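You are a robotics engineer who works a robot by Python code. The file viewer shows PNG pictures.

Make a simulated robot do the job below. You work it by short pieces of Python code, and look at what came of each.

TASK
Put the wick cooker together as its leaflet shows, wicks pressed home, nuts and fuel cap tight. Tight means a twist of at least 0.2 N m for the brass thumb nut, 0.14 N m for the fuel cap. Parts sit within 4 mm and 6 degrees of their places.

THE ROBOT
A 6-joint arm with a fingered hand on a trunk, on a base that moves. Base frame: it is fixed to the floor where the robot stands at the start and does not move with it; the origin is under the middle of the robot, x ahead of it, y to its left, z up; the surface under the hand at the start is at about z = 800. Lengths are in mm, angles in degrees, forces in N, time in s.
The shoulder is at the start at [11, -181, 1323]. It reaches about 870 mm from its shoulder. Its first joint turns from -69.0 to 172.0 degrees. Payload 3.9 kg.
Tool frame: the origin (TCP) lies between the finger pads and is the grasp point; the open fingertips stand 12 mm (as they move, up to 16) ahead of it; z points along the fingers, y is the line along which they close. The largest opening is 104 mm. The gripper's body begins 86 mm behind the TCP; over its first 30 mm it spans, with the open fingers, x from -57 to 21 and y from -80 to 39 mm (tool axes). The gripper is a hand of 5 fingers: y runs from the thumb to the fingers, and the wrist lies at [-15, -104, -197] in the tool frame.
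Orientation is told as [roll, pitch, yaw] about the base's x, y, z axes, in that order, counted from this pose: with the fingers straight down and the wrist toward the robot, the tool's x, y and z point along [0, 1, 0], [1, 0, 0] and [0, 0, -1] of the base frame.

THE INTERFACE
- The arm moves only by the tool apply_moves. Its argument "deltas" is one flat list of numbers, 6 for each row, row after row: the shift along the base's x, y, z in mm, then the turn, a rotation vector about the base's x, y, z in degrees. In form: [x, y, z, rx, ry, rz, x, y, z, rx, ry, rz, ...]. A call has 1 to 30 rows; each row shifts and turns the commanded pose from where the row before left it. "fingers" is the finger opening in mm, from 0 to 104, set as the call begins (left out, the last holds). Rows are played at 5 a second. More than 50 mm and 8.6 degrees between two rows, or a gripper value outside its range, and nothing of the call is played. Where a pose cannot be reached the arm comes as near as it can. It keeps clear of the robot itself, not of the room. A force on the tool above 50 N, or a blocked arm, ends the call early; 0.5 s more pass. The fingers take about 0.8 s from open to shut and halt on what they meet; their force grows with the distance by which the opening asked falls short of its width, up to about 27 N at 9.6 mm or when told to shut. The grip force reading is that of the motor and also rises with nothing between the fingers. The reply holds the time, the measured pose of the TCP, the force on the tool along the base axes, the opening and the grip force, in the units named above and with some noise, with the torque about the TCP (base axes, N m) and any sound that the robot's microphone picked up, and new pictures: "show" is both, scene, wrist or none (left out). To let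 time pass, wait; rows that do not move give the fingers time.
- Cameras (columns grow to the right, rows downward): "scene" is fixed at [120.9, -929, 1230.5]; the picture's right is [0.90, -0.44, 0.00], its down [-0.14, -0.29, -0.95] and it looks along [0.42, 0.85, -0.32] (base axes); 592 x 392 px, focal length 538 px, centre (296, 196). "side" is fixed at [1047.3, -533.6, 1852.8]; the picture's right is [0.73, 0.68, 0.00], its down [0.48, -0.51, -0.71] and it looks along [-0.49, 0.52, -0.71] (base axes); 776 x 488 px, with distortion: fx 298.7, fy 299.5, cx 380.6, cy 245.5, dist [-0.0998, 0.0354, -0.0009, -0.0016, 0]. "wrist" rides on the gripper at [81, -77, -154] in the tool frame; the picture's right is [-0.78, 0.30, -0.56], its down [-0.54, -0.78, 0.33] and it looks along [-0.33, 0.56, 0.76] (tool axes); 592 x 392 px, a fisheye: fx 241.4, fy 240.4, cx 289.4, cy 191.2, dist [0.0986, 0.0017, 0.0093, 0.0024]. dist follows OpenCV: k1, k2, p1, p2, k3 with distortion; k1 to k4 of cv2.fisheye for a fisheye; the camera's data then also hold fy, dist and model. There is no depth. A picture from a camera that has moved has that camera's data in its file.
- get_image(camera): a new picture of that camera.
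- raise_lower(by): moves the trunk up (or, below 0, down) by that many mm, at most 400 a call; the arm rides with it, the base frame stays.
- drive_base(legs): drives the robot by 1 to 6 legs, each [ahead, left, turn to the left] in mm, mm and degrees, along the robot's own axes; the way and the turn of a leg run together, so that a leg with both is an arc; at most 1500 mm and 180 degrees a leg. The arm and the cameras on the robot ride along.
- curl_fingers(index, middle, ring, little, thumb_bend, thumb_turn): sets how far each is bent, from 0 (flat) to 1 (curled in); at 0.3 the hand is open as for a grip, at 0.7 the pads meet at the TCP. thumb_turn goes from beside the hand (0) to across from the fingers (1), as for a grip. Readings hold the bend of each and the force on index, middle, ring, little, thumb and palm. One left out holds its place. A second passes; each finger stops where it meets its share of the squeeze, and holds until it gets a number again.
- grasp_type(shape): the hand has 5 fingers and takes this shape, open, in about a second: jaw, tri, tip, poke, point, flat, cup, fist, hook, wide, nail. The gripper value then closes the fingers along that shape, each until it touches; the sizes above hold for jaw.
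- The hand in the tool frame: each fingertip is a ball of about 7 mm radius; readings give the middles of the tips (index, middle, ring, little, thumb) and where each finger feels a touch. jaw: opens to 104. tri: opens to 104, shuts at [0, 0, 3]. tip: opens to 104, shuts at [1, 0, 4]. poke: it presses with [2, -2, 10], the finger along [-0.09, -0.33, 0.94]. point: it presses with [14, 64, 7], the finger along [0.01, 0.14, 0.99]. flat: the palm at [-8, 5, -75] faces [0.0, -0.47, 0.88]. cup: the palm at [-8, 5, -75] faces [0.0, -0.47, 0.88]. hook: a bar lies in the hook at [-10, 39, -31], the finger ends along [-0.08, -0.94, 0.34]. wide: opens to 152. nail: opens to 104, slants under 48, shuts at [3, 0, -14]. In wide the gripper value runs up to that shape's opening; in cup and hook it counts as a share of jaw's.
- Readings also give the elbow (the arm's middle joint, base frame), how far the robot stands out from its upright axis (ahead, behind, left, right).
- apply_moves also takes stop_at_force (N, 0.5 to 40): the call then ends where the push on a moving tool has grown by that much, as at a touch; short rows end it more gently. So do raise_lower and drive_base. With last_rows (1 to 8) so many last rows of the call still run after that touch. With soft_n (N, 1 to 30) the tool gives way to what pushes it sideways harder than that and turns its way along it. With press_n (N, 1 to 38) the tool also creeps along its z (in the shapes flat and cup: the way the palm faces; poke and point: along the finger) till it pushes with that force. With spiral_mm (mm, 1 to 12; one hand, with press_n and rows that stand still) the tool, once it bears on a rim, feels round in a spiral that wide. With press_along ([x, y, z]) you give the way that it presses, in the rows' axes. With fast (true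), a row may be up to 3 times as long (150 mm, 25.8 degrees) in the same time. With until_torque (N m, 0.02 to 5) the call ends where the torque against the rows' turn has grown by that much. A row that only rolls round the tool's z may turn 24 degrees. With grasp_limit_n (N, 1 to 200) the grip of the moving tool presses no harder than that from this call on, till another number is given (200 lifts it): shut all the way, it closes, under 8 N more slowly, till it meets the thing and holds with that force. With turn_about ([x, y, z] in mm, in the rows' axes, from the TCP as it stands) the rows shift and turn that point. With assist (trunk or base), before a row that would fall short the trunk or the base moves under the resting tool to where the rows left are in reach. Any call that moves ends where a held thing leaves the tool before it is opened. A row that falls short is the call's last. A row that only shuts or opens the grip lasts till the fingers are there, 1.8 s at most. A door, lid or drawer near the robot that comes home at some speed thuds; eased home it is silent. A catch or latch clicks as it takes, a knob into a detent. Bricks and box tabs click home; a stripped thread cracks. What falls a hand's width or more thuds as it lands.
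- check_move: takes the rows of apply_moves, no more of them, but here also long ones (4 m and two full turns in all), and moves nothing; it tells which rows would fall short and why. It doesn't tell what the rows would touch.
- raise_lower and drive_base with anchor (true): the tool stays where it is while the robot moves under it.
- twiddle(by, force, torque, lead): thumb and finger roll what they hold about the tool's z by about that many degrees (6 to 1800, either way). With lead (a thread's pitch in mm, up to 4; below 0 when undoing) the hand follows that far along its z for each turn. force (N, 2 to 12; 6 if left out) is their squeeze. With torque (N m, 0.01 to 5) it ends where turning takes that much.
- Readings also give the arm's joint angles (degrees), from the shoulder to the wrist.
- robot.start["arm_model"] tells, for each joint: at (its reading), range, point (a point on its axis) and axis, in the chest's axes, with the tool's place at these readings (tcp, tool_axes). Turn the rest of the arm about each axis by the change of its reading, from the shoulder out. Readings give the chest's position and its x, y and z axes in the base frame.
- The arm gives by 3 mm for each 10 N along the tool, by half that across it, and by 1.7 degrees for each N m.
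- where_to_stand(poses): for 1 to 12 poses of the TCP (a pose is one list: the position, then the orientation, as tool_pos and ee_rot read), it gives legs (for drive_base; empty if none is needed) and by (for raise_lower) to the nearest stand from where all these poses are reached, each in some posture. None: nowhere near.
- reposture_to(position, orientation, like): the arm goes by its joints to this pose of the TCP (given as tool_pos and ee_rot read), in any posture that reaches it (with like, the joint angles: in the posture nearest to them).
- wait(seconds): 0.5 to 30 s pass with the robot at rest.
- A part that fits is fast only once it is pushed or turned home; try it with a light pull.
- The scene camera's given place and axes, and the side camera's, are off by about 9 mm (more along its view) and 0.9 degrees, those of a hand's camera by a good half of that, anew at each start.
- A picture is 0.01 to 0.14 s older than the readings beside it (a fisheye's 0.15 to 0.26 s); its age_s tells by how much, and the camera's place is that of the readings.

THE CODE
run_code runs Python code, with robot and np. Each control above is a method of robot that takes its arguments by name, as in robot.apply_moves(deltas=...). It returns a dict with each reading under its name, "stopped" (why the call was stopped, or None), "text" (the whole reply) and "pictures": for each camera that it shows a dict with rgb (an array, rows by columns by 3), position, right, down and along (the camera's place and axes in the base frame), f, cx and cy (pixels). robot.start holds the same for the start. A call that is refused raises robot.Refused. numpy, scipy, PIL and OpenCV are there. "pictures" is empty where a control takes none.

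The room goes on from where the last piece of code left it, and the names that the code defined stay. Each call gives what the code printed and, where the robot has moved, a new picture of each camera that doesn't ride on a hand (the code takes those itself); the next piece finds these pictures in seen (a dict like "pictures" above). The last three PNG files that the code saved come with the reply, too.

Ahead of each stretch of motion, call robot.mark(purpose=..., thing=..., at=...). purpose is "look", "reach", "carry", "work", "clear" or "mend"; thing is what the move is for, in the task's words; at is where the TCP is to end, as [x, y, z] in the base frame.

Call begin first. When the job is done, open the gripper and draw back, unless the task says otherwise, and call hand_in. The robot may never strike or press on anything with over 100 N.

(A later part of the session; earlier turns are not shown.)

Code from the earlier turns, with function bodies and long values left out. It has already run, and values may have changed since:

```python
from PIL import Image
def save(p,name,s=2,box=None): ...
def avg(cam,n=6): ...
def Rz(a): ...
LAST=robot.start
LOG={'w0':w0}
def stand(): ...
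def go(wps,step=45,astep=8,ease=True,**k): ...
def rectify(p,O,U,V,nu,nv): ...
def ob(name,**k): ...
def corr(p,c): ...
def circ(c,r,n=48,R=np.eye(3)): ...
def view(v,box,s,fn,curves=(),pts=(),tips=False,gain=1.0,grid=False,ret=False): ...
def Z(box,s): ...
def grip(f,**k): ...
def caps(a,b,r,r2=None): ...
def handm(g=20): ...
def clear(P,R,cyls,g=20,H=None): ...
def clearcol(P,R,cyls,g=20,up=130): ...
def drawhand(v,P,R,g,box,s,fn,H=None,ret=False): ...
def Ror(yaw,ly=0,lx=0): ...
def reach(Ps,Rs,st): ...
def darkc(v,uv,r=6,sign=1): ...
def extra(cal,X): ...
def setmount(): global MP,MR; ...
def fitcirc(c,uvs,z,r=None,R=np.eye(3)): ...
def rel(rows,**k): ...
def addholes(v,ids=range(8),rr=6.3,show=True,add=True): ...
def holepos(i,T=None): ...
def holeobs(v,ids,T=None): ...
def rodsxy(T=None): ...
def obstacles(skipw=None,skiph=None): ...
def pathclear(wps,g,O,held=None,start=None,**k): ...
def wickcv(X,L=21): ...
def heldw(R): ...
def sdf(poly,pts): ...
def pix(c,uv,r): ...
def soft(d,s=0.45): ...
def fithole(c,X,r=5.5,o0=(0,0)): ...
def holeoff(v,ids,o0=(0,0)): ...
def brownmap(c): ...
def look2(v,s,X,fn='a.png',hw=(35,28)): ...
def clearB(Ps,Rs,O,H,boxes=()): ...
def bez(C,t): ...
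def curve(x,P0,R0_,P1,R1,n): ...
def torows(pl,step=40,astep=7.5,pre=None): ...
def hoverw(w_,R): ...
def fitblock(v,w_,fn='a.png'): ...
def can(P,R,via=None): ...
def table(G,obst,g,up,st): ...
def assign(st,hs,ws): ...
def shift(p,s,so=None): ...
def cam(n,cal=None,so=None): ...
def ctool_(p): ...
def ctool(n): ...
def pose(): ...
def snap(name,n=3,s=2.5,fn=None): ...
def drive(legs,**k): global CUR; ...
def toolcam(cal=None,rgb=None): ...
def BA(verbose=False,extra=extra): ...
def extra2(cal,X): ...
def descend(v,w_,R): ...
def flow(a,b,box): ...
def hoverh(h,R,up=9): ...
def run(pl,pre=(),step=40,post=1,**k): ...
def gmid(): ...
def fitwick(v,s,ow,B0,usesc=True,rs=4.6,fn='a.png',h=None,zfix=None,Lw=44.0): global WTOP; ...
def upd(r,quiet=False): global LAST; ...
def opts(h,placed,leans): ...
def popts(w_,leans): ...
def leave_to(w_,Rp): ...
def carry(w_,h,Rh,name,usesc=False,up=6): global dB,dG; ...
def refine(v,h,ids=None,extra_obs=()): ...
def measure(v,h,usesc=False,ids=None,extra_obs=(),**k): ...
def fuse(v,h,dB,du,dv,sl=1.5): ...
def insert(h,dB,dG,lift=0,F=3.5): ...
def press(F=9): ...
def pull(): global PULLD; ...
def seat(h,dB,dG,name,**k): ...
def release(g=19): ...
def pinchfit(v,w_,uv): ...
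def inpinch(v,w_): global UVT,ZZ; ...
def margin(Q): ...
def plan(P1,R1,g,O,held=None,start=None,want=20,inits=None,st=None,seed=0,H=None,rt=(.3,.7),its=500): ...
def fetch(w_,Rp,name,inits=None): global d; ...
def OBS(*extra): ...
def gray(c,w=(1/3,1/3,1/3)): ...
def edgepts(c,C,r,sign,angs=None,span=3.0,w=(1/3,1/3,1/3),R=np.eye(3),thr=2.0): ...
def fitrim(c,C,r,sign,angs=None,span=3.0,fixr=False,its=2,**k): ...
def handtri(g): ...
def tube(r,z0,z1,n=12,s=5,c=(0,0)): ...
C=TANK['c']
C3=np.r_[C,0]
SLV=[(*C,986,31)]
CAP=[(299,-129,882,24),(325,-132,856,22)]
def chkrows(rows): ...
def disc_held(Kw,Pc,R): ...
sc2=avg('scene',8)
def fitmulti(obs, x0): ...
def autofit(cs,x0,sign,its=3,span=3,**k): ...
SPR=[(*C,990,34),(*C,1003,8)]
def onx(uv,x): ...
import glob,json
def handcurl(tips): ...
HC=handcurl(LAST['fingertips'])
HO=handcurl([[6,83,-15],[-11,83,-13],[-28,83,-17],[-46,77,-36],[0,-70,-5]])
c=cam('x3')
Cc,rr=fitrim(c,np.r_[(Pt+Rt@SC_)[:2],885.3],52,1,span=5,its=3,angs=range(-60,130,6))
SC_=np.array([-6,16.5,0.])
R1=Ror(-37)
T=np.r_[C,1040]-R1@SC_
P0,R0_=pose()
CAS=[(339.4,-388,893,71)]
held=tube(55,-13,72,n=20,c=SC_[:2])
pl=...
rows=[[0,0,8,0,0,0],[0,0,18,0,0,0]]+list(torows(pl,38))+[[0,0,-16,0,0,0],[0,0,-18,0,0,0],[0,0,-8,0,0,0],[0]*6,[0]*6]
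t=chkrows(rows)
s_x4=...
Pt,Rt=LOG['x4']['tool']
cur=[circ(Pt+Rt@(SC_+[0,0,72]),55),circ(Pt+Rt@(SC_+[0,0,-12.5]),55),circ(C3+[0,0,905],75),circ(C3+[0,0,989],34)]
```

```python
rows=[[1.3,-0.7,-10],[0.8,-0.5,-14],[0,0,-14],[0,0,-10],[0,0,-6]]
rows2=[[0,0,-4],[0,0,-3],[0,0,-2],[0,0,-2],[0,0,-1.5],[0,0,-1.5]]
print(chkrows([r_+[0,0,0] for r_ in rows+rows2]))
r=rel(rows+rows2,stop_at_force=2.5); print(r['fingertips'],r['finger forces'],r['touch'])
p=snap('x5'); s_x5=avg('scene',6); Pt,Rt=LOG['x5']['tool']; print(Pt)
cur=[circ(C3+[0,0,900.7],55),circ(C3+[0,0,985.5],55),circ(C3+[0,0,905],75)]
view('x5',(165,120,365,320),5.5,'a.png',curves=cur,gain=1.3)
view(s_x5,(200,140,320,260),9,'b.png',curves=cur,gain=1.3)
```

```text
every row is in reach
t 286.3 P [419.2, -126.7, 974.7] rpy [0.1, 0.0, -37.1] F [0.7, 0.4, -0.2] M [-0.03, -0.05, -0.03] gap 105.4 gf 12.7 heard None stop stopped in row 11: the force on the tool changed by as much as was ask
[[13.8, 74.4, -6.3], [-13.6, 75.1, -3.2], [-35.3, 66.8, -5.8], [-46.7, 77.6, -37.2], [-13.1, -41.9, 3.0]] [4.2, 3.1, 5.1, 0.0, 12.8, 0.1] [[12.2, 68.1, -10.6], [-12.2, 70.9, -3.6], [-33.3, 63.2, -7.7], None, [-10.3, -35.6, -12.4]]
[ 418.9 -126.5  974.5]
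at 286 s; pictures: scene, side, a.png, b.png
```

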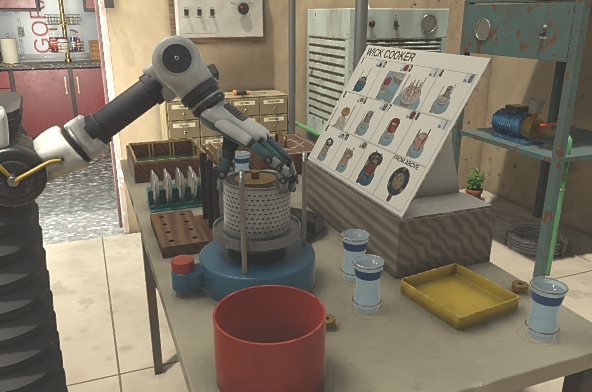

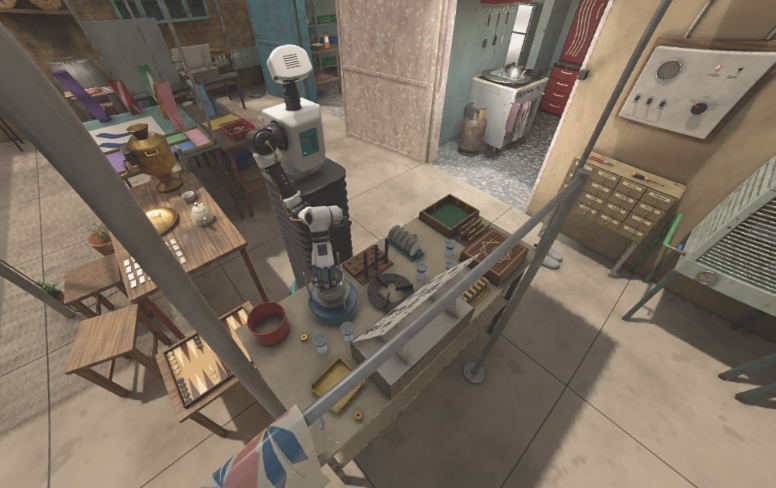

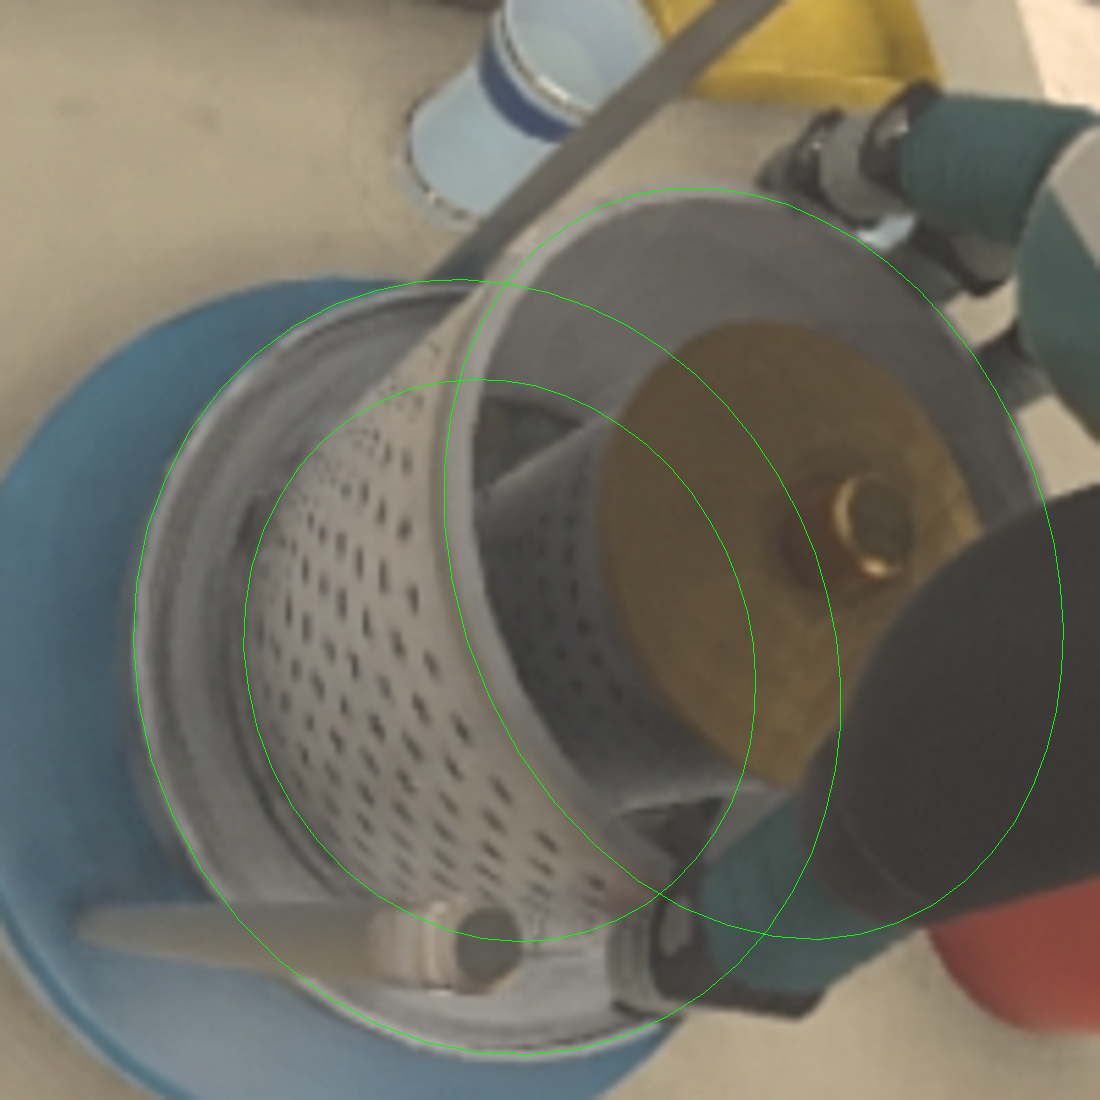

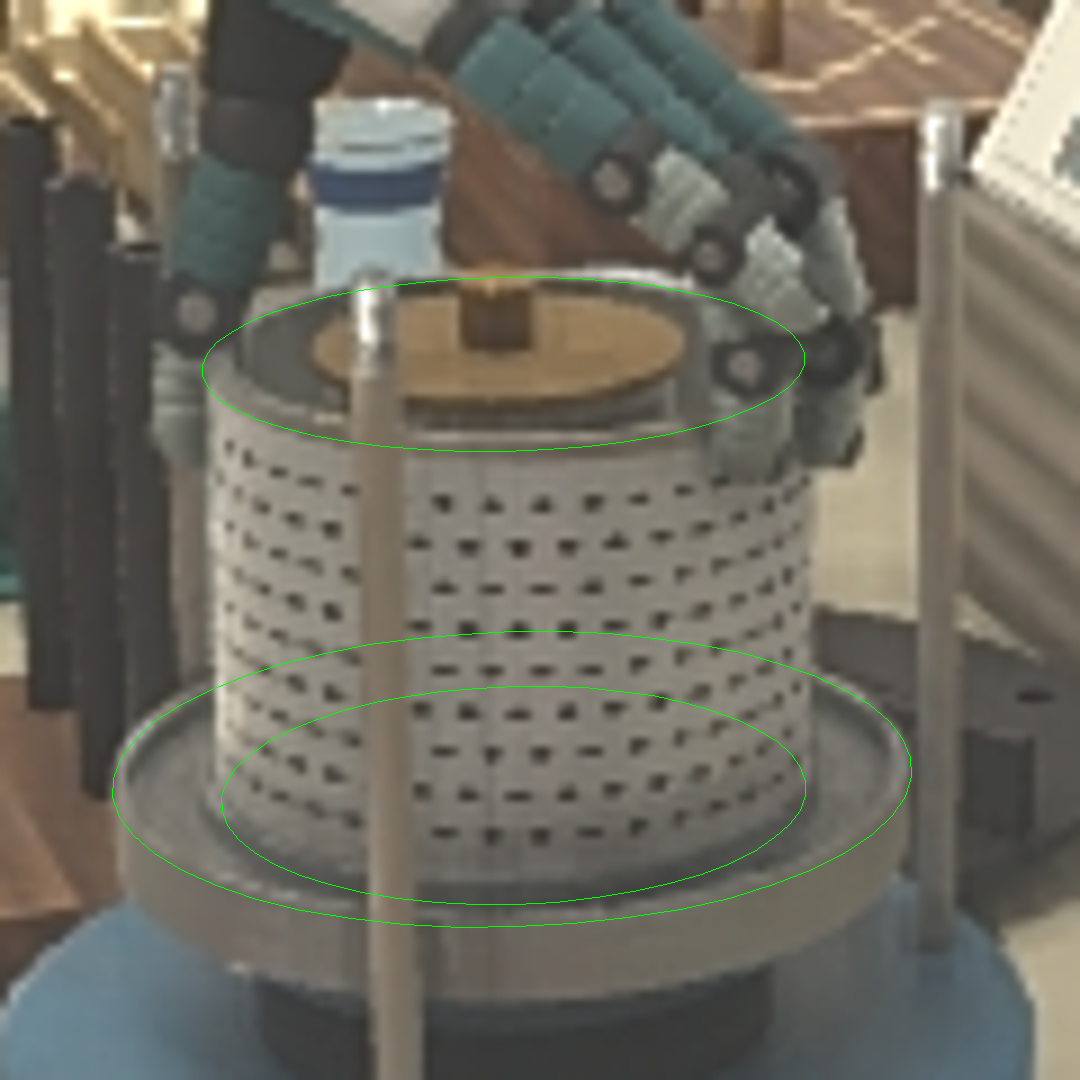

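```python
robot.mark(purpose='clear',thing='outer sleeve',at=[419,-127,1040])
r=grip(148); print(r['fingertips'],r['finger forces'])
p=snap('x6'); s_x6=avg('scene',6)
view('x6',(165,120,365,320),5.5,'a.png',curves=cur,gain=1.3)
view(s_x6,(200,140,320,260),9,'b.png',curves=cur,gain=1.3)
```

```text
t 287.8 P [419.3, -126.7, 974.8] rpy [0.0, 0.1, -37.1] F [0.5, 1.2, -0.1] M [0.01, 0.02, 0.0] gap 147.8 gf 0.0 heard None stop 
[[6.8, 81.6, -12.8], [-10.7, 80.5, -12.1], [-27.9, 80.6, -15.4], [-45.3, 75.9, -36.2], [-0.6, -80.7, -12.0]] [0.0, 0.1, 0.0, 0.1, 0.1, 0.0]
at 288 s; pictures: scene, side, a.png, b.png
```

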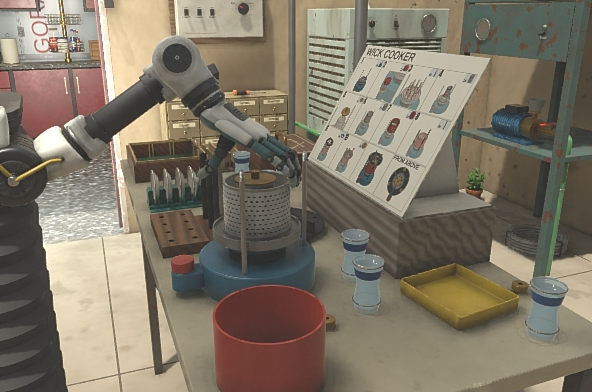

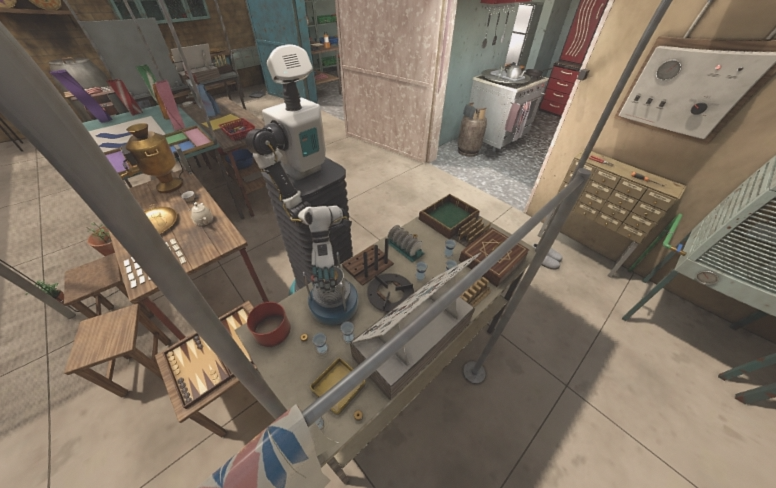

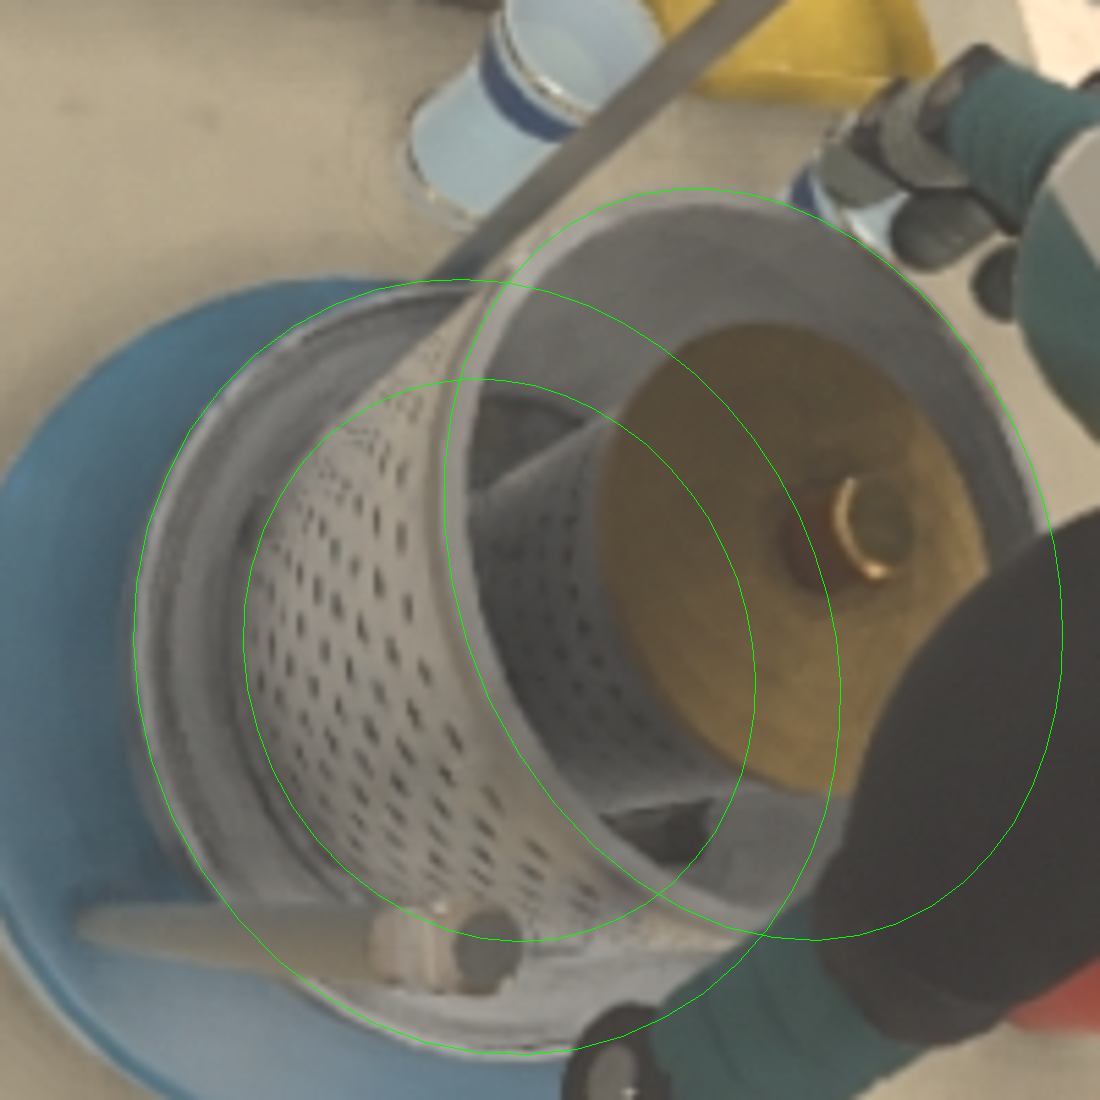

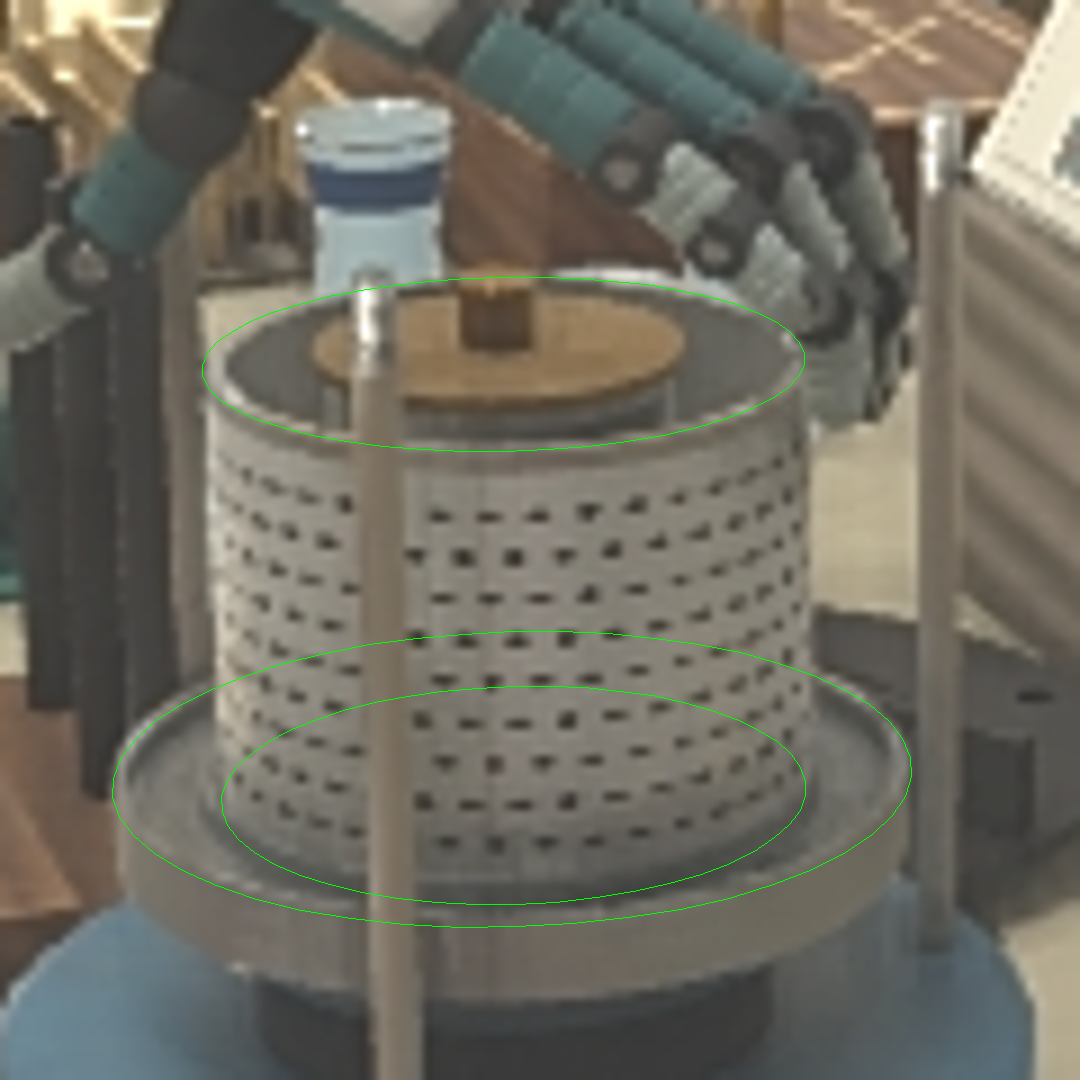

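```python
Zx=Z((165,120),5.5)
print('x6',LOG['x6']['tips'][0],'DIP',onx(Zx(868,128),14),'PIP',onx(Zx(958,92),16))
print('x5',LOG['x5']['tips'][0],'DIP',onx(Zx(808,152),21),'PIP',onx(Zx(888,150),21))
view('x6',(290,120,380,200),12,'a.png',gain=1.5,tips=True)
view('x1',(290,120,380,230),9,'b.png',gain=1.3,tips=True)
fs=glob.glob('pics/919_scene.png')[0]; save(np.array(Image.open('pics/919_scene.png'))[...,:3],'c.png',6,box=(310,70,490,210))
```

```text
x6 [6.8, 81.6, -12.8] DIP [ 14.   73.5 -27.6] PIP [ 16.   61.2 -52.3]
x5 [13.8, 74.4, -6.3] DIP [ 21.   63.  -25.3] PIP [ 21.   47.7 -47.7]
at 288 s; pictures: a.png, b.png, c.png
```

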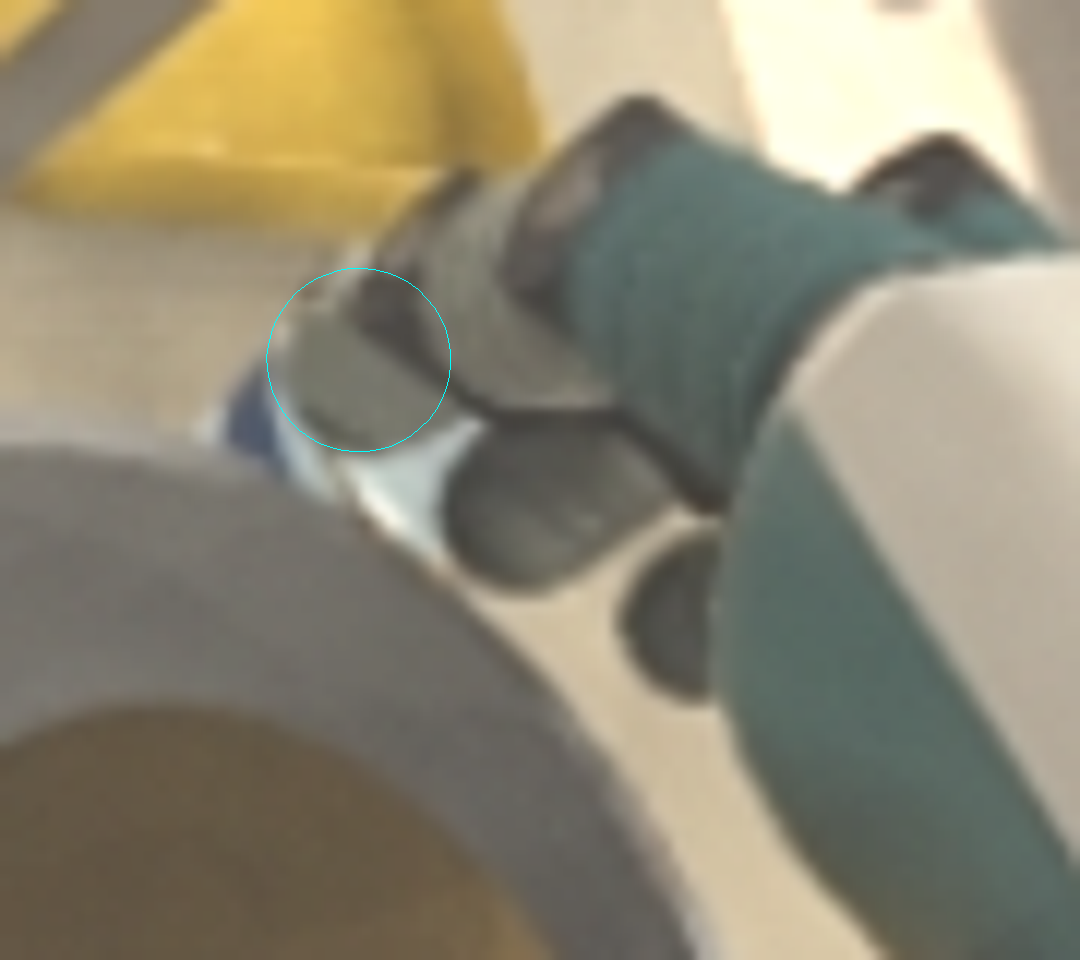

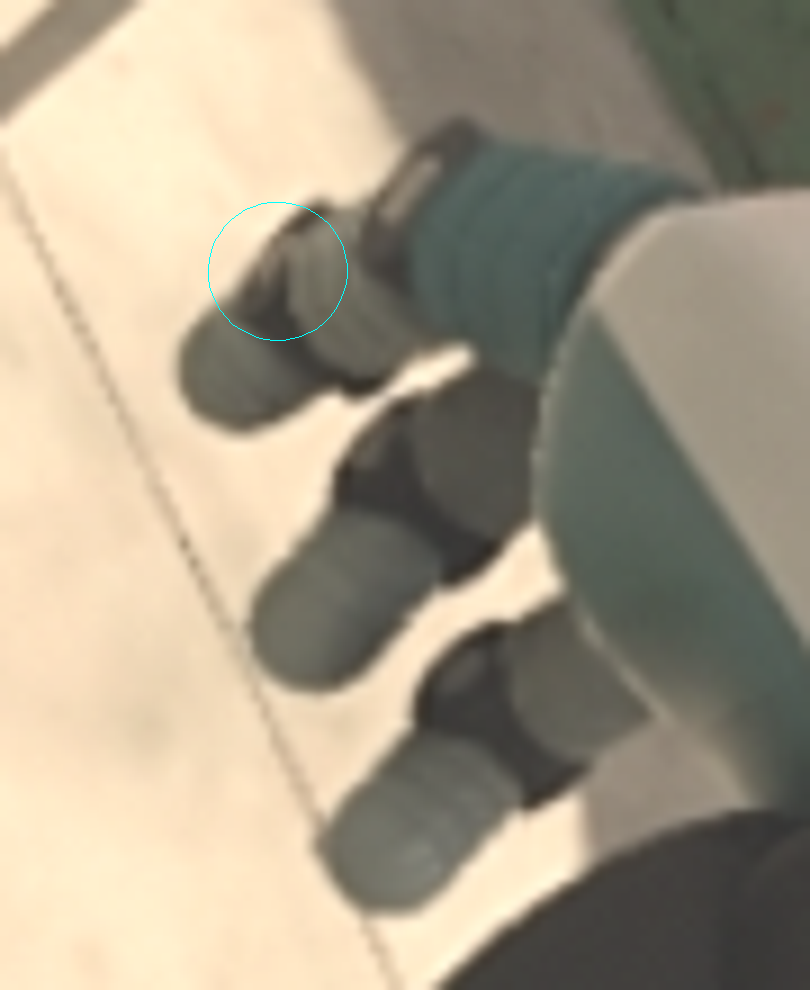

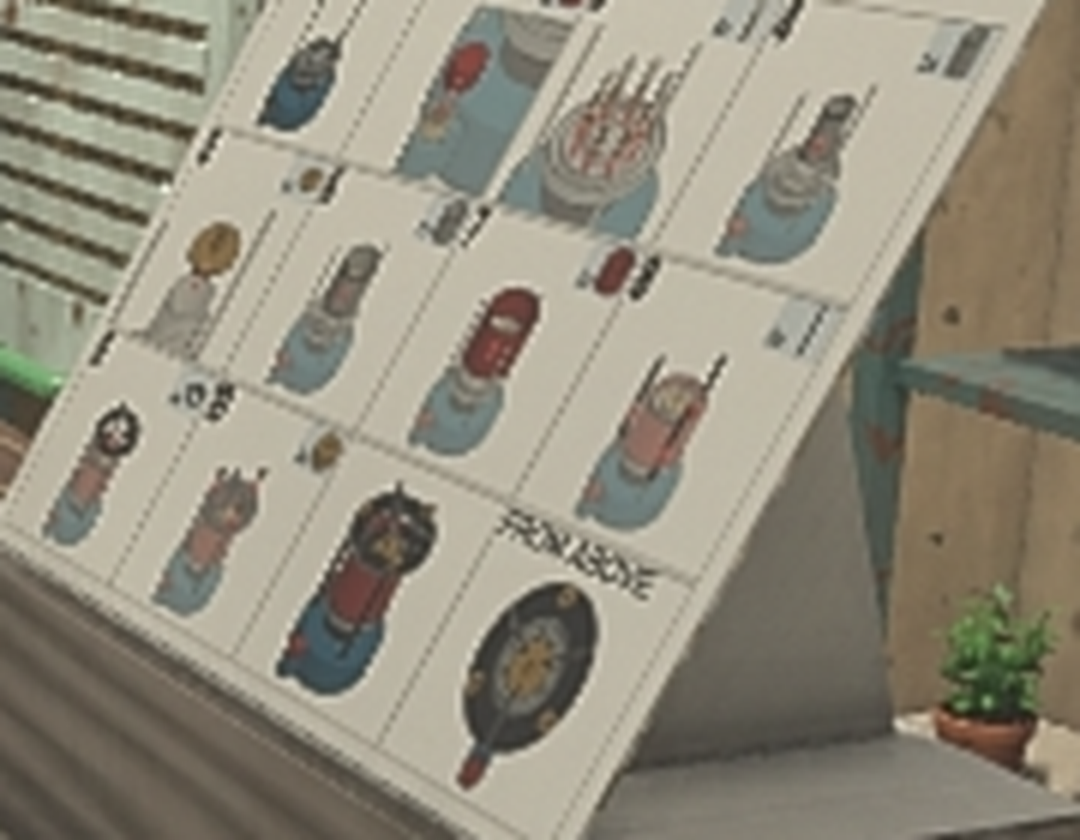

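```python
def Rt_(yaw,t): # fingers side tipped down by t
    for s in (1,-1):
        R=Ror(yaw,0,s*t)
        if R[2,1]<=0: return R
CT=np.array([-5,14.,-15.])   # centre of the casing's rim in the tool frame
for y in (-42,-30,-15):
    R=Rt_(y,7); Ps_=[np.array(a)-R@CT for a in ([339.4,-388,892.5],[339.4,-388,940],[350,-370,1000],[385,-300,1100],[410,-220,1128],[*C,1128],[*C,992.5])]
    m,Q=reach(Ps_,[R]*7,stand()); print(y,m.round(),Q[:,0].round(),Q[:,5].round(),Ps_[-2].round())
    print('   ',can(Ps_[-1],R,via=[(pose()[0]+[0,0,75],pose()[1])]+[(p_,R) for p_ in [Ps_[1]]+Ps_[:-1]]))
```

```text
-42 [ 28.  20.  15.   3. -99. -99.   4.] [-4. -6. -3. 22. 34. 37. 21.] [ -69.  -73.  -81. -112. -115. -115. -100.] [ 419. -127. 1115.]
    would fall short: row 7, 8, 9 (row 7: joint 5 at its end (1 is at the shoulder); short by 72.0 mm and 0.0 degrees; another posture of the arm reaches the last pose; with assist the robot looks for a place from which the rows are in reach)
-30 [ 23.  14.   5.  11. -99. -99.   7.] [ -7. -10. -10.  17.  32.  36.  19.] [ -62.  -64.  -68. -104. -115. -115.  -99.] [ 416. -129. 1115.]
    would fall short: row 7, 8, 9 (row 7: joint 5 at its end (1 is at the shoulder); short by 43.0 mm and 0.0 degrees; another posture of the arm reaches the last pose; with assist the robot looks for a place from which the rows are in reach)
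-15 [ 18.   7. -99.  14. -99. -99.  12.] [ -9. -14. -25.  12.  29.  35.  18.] [ -56.  -54.  -45.  -91. -115. -115.  -99.] [ 414. -132. 1115.]
    would fall short: row 5, 6, 8, 9 (row 5: the arm can't take that pose from this posture; short by 25.0 mm and 0.0 degrees; another posture of the arm reaches the last pose; with assist the robot looks for a place from which the rows are in reach)
at 288 s; pictures: scene, side
```

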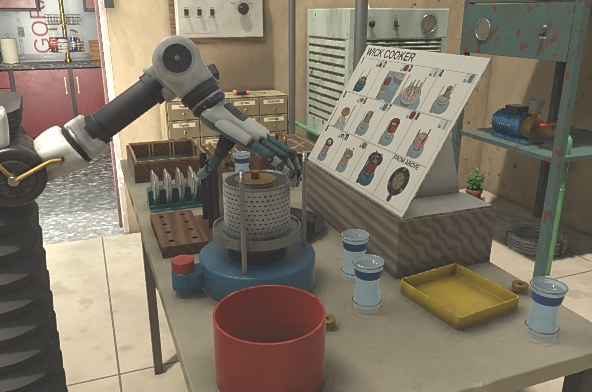

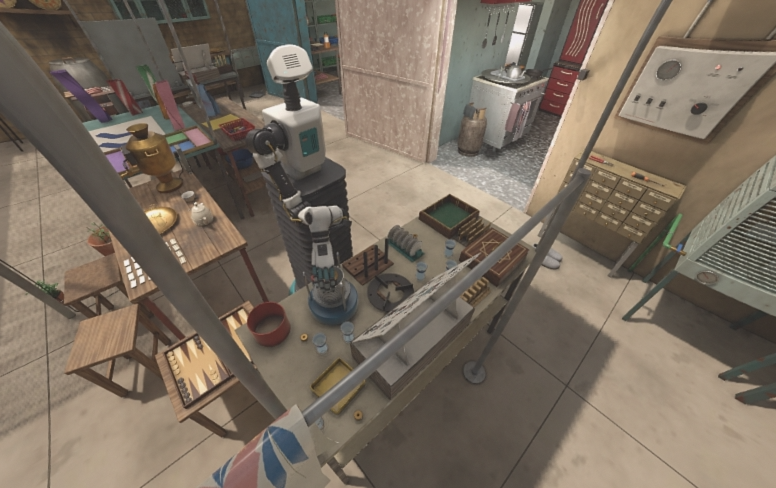

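```python
R=Rt_(-42,7); Ps_=[np.array(a)-R@CT for a in ([339.4,-388,892.5],[339.4,-388,960],[355,-360,1020],[385,-300,1110],[410,-220,1128],[*C,1128],[*C,992.5])]
res=[]
for x in (-200,-170,-140,-110,-80):
  for y in (150,180,210,240,270):
    for h in (0,-5,-10):
      for z in (0,30):
        m,Q=reach(Ps_,[R]*7,(x,y,h,z)); res.append((float(min(m.min(),(Q[:,3].min()-12)/2).round(1)),x,y,h,z,m.round().astype(int).tolist(),int(Q[:,0].min()),int(Q[:,3].min())))
res.sort(reverse=True)
for r_ in res[:10]: print(r_)
print([r_ for r_ in res if r_[4]==0][:6])
```

```text
(15.0, -200, 150, 0, 30, [39, 42, 33, 20, 17, 17, 15], 31, 49)
(14.9, -200, 180, 0, 0, [42, 39, 32, 19, 15, 15, 19], 35, 48)
(14.2, -170, 210, -5, 0, [42, 41, 33, 20, 15, 14, 17], 38, 44)
(14.0, -170, 210, 0, 30, [39, 35, 35, 21, 15, 14, 21], 30, 44)
(13.9, -200, 180, 0, 30, [38, 40, 36, 22, 19, 18, 18], 34, 39)
(13.7, -200, 150, 0, 0, [40, 39, 29, 16, 14, 14, 15], 31, 56)
(13.5, -200, 180, -5, 0, [37, 41, 34, 22, 19, 18, 15], 42, 39)
(13.1, -170, 180, 0, 30, [41, 37, 33, 18, 14, 13, 17], 26, 54)
(13.0, -140, 240, -5, 30, [36, 38, 38, 22, 16, 14, 19], 34, 38)
(12.8, -140, 210, -5, 30, [41, 39, 34, 19, 14, 13, 15], 29, 50)
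[(14.9, -200, 180, 0, 0, [42, 39, 32, 19, 15, 15, 19], 35, 48), (14.2, -170, 210, -5, 0, [42, 41, 33, 20, 15, 14, 17], 38, 44), (13.7, -200, 150, 0, 0, [40, 39, 29, 16, 14, 14, 15], 31, 56), (13.5, -200, 180, -5, 0, [37, 41, 34, 22, 19, 18, 15], 42, 39), (12.8, -170, 180, -5, 0, [39, 40, 30, 17, 13, 13, 13], 34, 53), (12.7, -140, 240, -10, 0, [35, 43, 35, 21, 16, 14, 15], 41, 37)]
at 288 s; pictures: none, as the robot has not moved
```

```python
sd2=avg('side',4)
view(sd2,(100,60,460,400),3.5,'a.png',curves=[circ([-170,210,0],315),circ([-49,145,0],315),circ([-170,210,750],315),circ([-170,210,300],315)],gain=1.3)
```

```text
at 288 s; pictures: a.png
```

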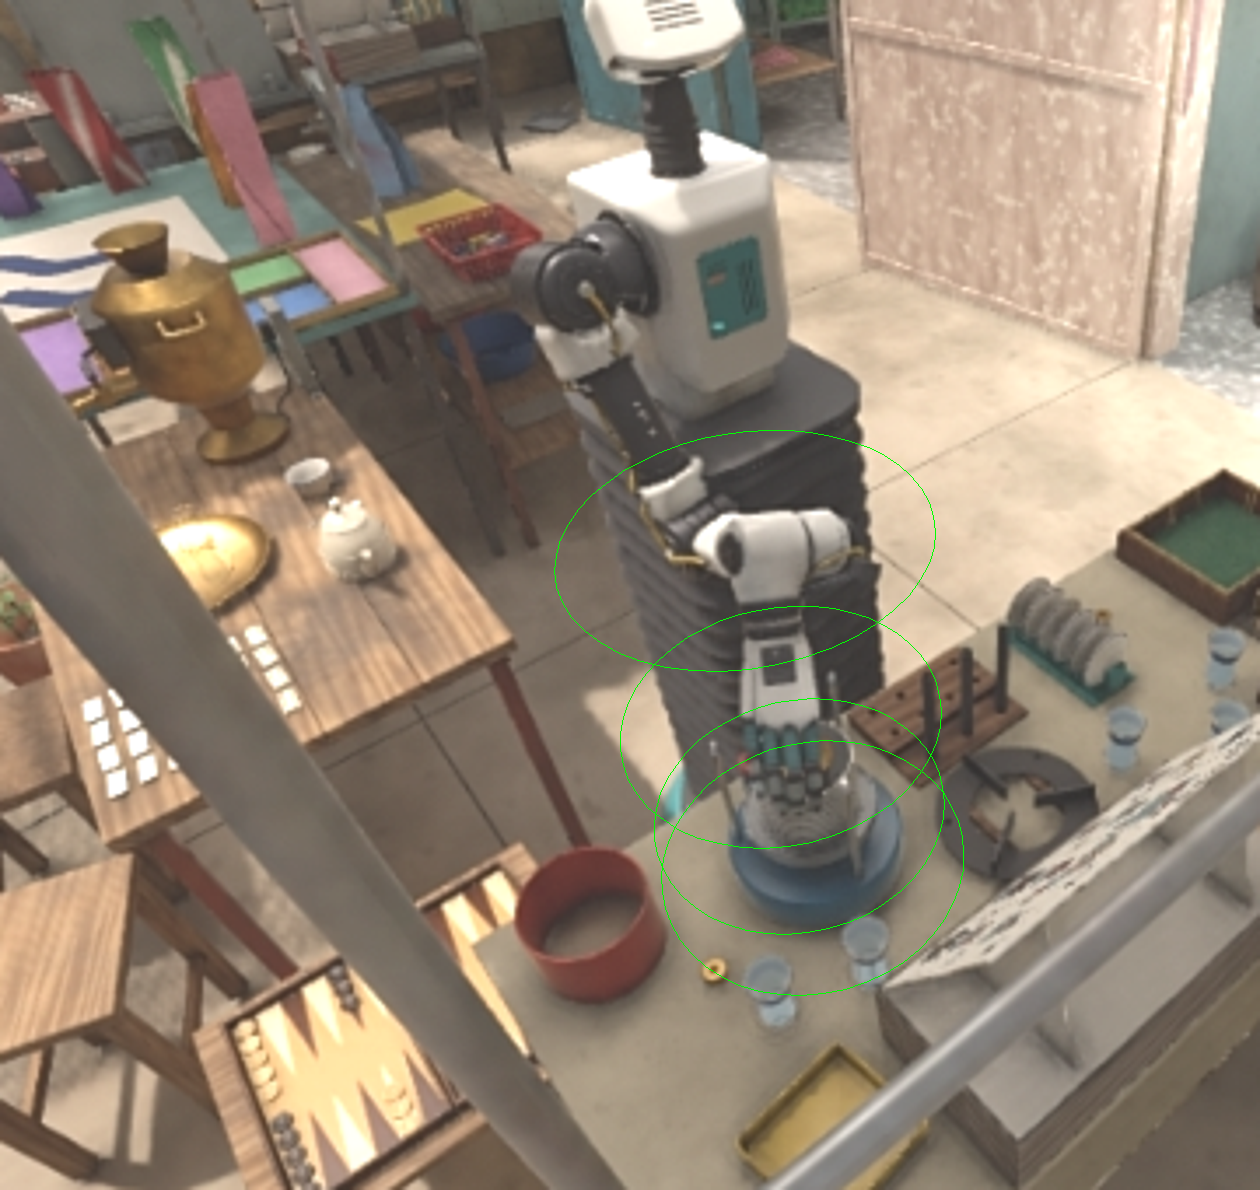

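```python
def legto(x,y,h):
    x0,y0,h0,_=stand(); d=Rz(-h0)@np.array([x-x0,y-y0,0]); dh=np.radians(h-h0)
    if abs(dh)>1e-3: d=Rz(-np.degrees(dh)/2)@d*(dh/2)/np.sin(dh/2)
    return [float(d[0]),float(d[1]),float(h-h0)]
r=rel([[0,0,14],[0,0,26],[0,0,22],[0,0,8]])
if not r['stopped'] and not r.get('heard'):
    robot.mark(purpose='reach',thing='red casing',at=[331,-377,880])
    r=drive([legto(-170,210,-5)])
    RC=Rt_(-42,7); T=np.array([339.4,-388,892.5+40])-RC@CT
    P0,R0_=pose(); HW=handcurl([[6,83,-15],[-11,83,-13],[-28,83,-17],[-46,77,-36],[0,-80,-12]])
    pl=plan(T,RC,0,OBS(*SPR,(*C,986,55),*CAS,*CAP),H=HW[::4],want=25,inits=[([275,-200,1060],[310,-330,1020])],its=500)
    print(pl['Ps'][::25].round().tolist())
    if pl['ok']:
        r=run(pl,post=0,fingers=112); print(r['fingertips'])
        r=upd(robot.curl_fingers(index=0.04,middle=0.0,ring=0.04,little=0.0)); print(r['fingertips'],r['bend'])
        p=snap('y1',fn='a.png'); s_y1=avg('scene',4)
```

```text
t 289.0 P [419.9, -127.5, 1043.6] rpy [0.1, 0.1, -37.1] F [0.4, 0.2, 0.1] M [-0.02, 0.03, -0.01] gap 147.7 gf 0.1 heard None stop 
t 290.9 P [283.7, -84.9, 1042.9] rpy [0.0, 0.1, -39.9] F [0.7, -0.4, -0.2] M [-0.01, 0.0, -0.03] gap 147.7 gf 0.1 heard None stop 
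(-176.9, 212.0, -4.9, -1.2999999999999545)
plan: length 327 shortfall 0.0 reach margin 4 zmax 1045 [67 63 54 41 27 29 49 68 74 56 40 27]
[[284.0, -85.0, 1043.0], [275.0, -104.0, 1045.0], [273.0, -131.0, 1038.0], [275.0, -168.0, 1024.0], [281.0, -212.0, 1004.0], [292.0, -260.0, 981.0], [307.0, -307.0, 956.0], [323.0, -349.0, 934.0]]
t 293.5 P [332.3, -374.6, 918.4] rpy [0.1, 6.8, -42.1] F [0.8, 0.6, 0.2] M [-0.01, 0.01, -0.01] gap 112.7 gf 0.0 heard None stop 
[[6.0, 63.4, -0.5], [-10.6, 63.5, 1.3], [-26.6, 64.2, -2.0], [-43.2, 60.9, -22.4], [-0.3, -63.3, 0.0]]
t 294.8 P [330.8, -374.1, 919.1] rpy [0.1, 7.0, -42.1] F [-0.5, -0.4, -0.3] M [0.0, 0.01, -0.01] gap 124.8 gf 0.0 heard None stop 
[[8.9, 76.4, -6.5], [-11.2, 91.8, -9.5], [-30.6, 89.1, -17.4], [-51.4, 68.9, -27.9], [-0.2, -64.2, -0.3]] [0.17, 0.1, 0.07, 0.11, 0.14, 1.0]
at 295 s; pictures: scene, side, a.png
```

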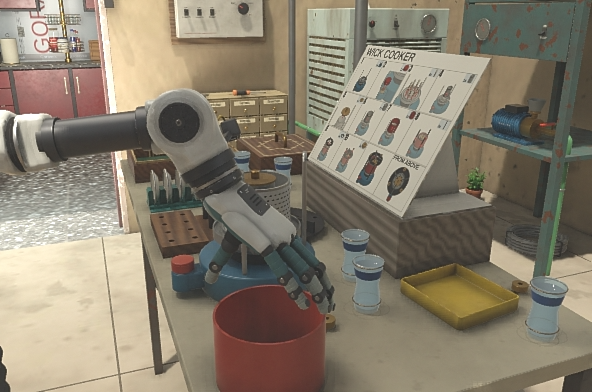

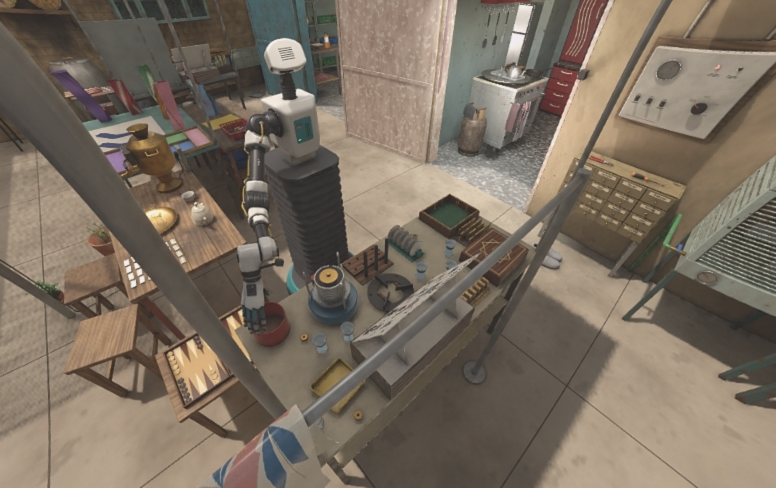

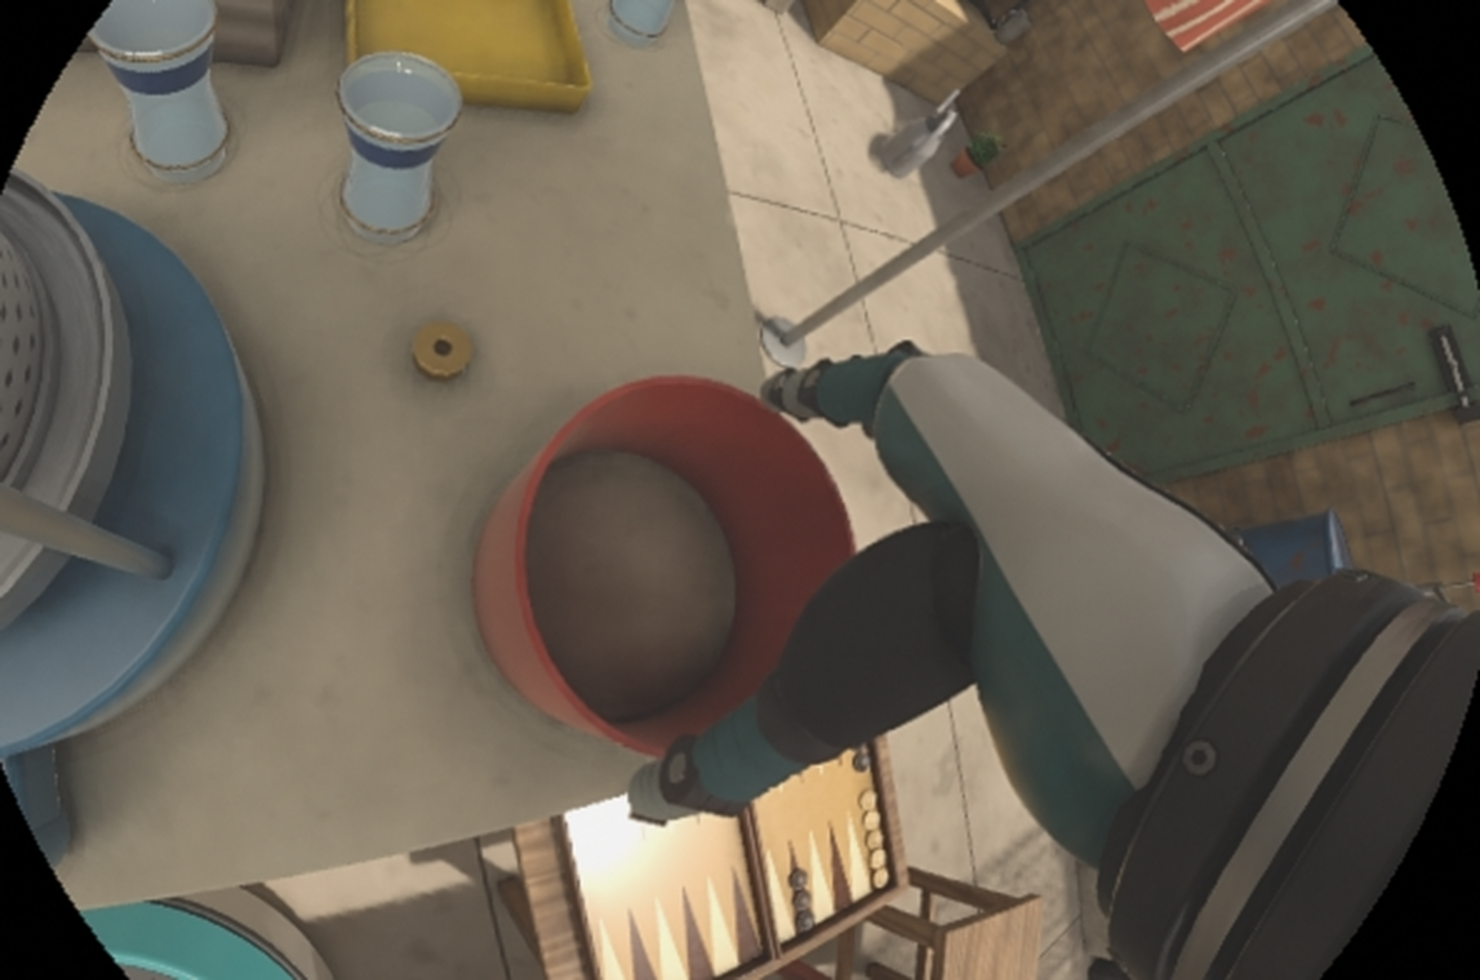

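```python
r=upd(robot.wait(seconds=0.5)); print(r['fingertips'],r['bend'])
p=snap('y2'); c=cam('y2'); print(p['tool'][0])
for z in (890,892.5,895):
    Cc,rr=fitrim(c,[339.4,-388,z],67.5,1,span=4,its=3,w=(1,0,0),angs=range(-70,170,6))
    fitrim(cam(sc2),[339.4,-388,z],67.5,1,span=4,its=3,w=(1,0,0))
Cc,rr=fitrim(c,[339.4,-388,892.5],67.5,1,span=4,its=3,w=(1,0,0),angs=range(-70,170,6))
view('y2',(180,125,380,335),5,'a.png',curves=[circ(Cc,67.5),circ(Cc,70.5),circ([*Cc[:2],801],70.5)],gain=1.3,tips=True)
s_y1=avg('scene',4);P,R=pose()
view(s_y1,(190,190,350,340),7,'b.png',pts=[P+R@np.array(t) for t in LAST['fingertips']],gain=1.4)
```

```text
t 295.3 P [330.8, -374.1, 919.1] rpy [0.1, 7.0, -42.1] F [-0.8, 0.0, 1.0] M [0.0, 0.01, -0.01] gap 129.0 gf 0.1 heard None stop 
[[9.7, 80.1, -8.8], [-11.3, 96.1, -11.8], [-32.0, 92.7, -18.9], [-52.1, 71.0, -31.3], [-0.2, -64.2, -0.3]] [0.14, 0.08, 0.05, 0.06, 0.19, 1.0]
[ 331.  -373.5  918.5]
rim [ 339.2 -390.   890. ] r 69.65 n 35 mad 0.32
rim [ 341.3 -384.5  890. ] r 67.51 n 45 mad 0.07
rim [ 339.3 -388.4  892.5] r 68.70 n 34 mad 0.29
rim [ 339.6 -388.4  892.5] r 67.02 n 45 mad 0.07
rim [ 339.1 -387.   895. ] r 67.85 n 34 mad 0.34
rim [ 337.9 -392.2  895. ] r 66.55 n 45 mad 0.08
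rim [ 339.3 -388.4  892.5] r 68.70 n 34 mad 0.29
at 295 s; pictures: scene, side, a.png, b.png
```

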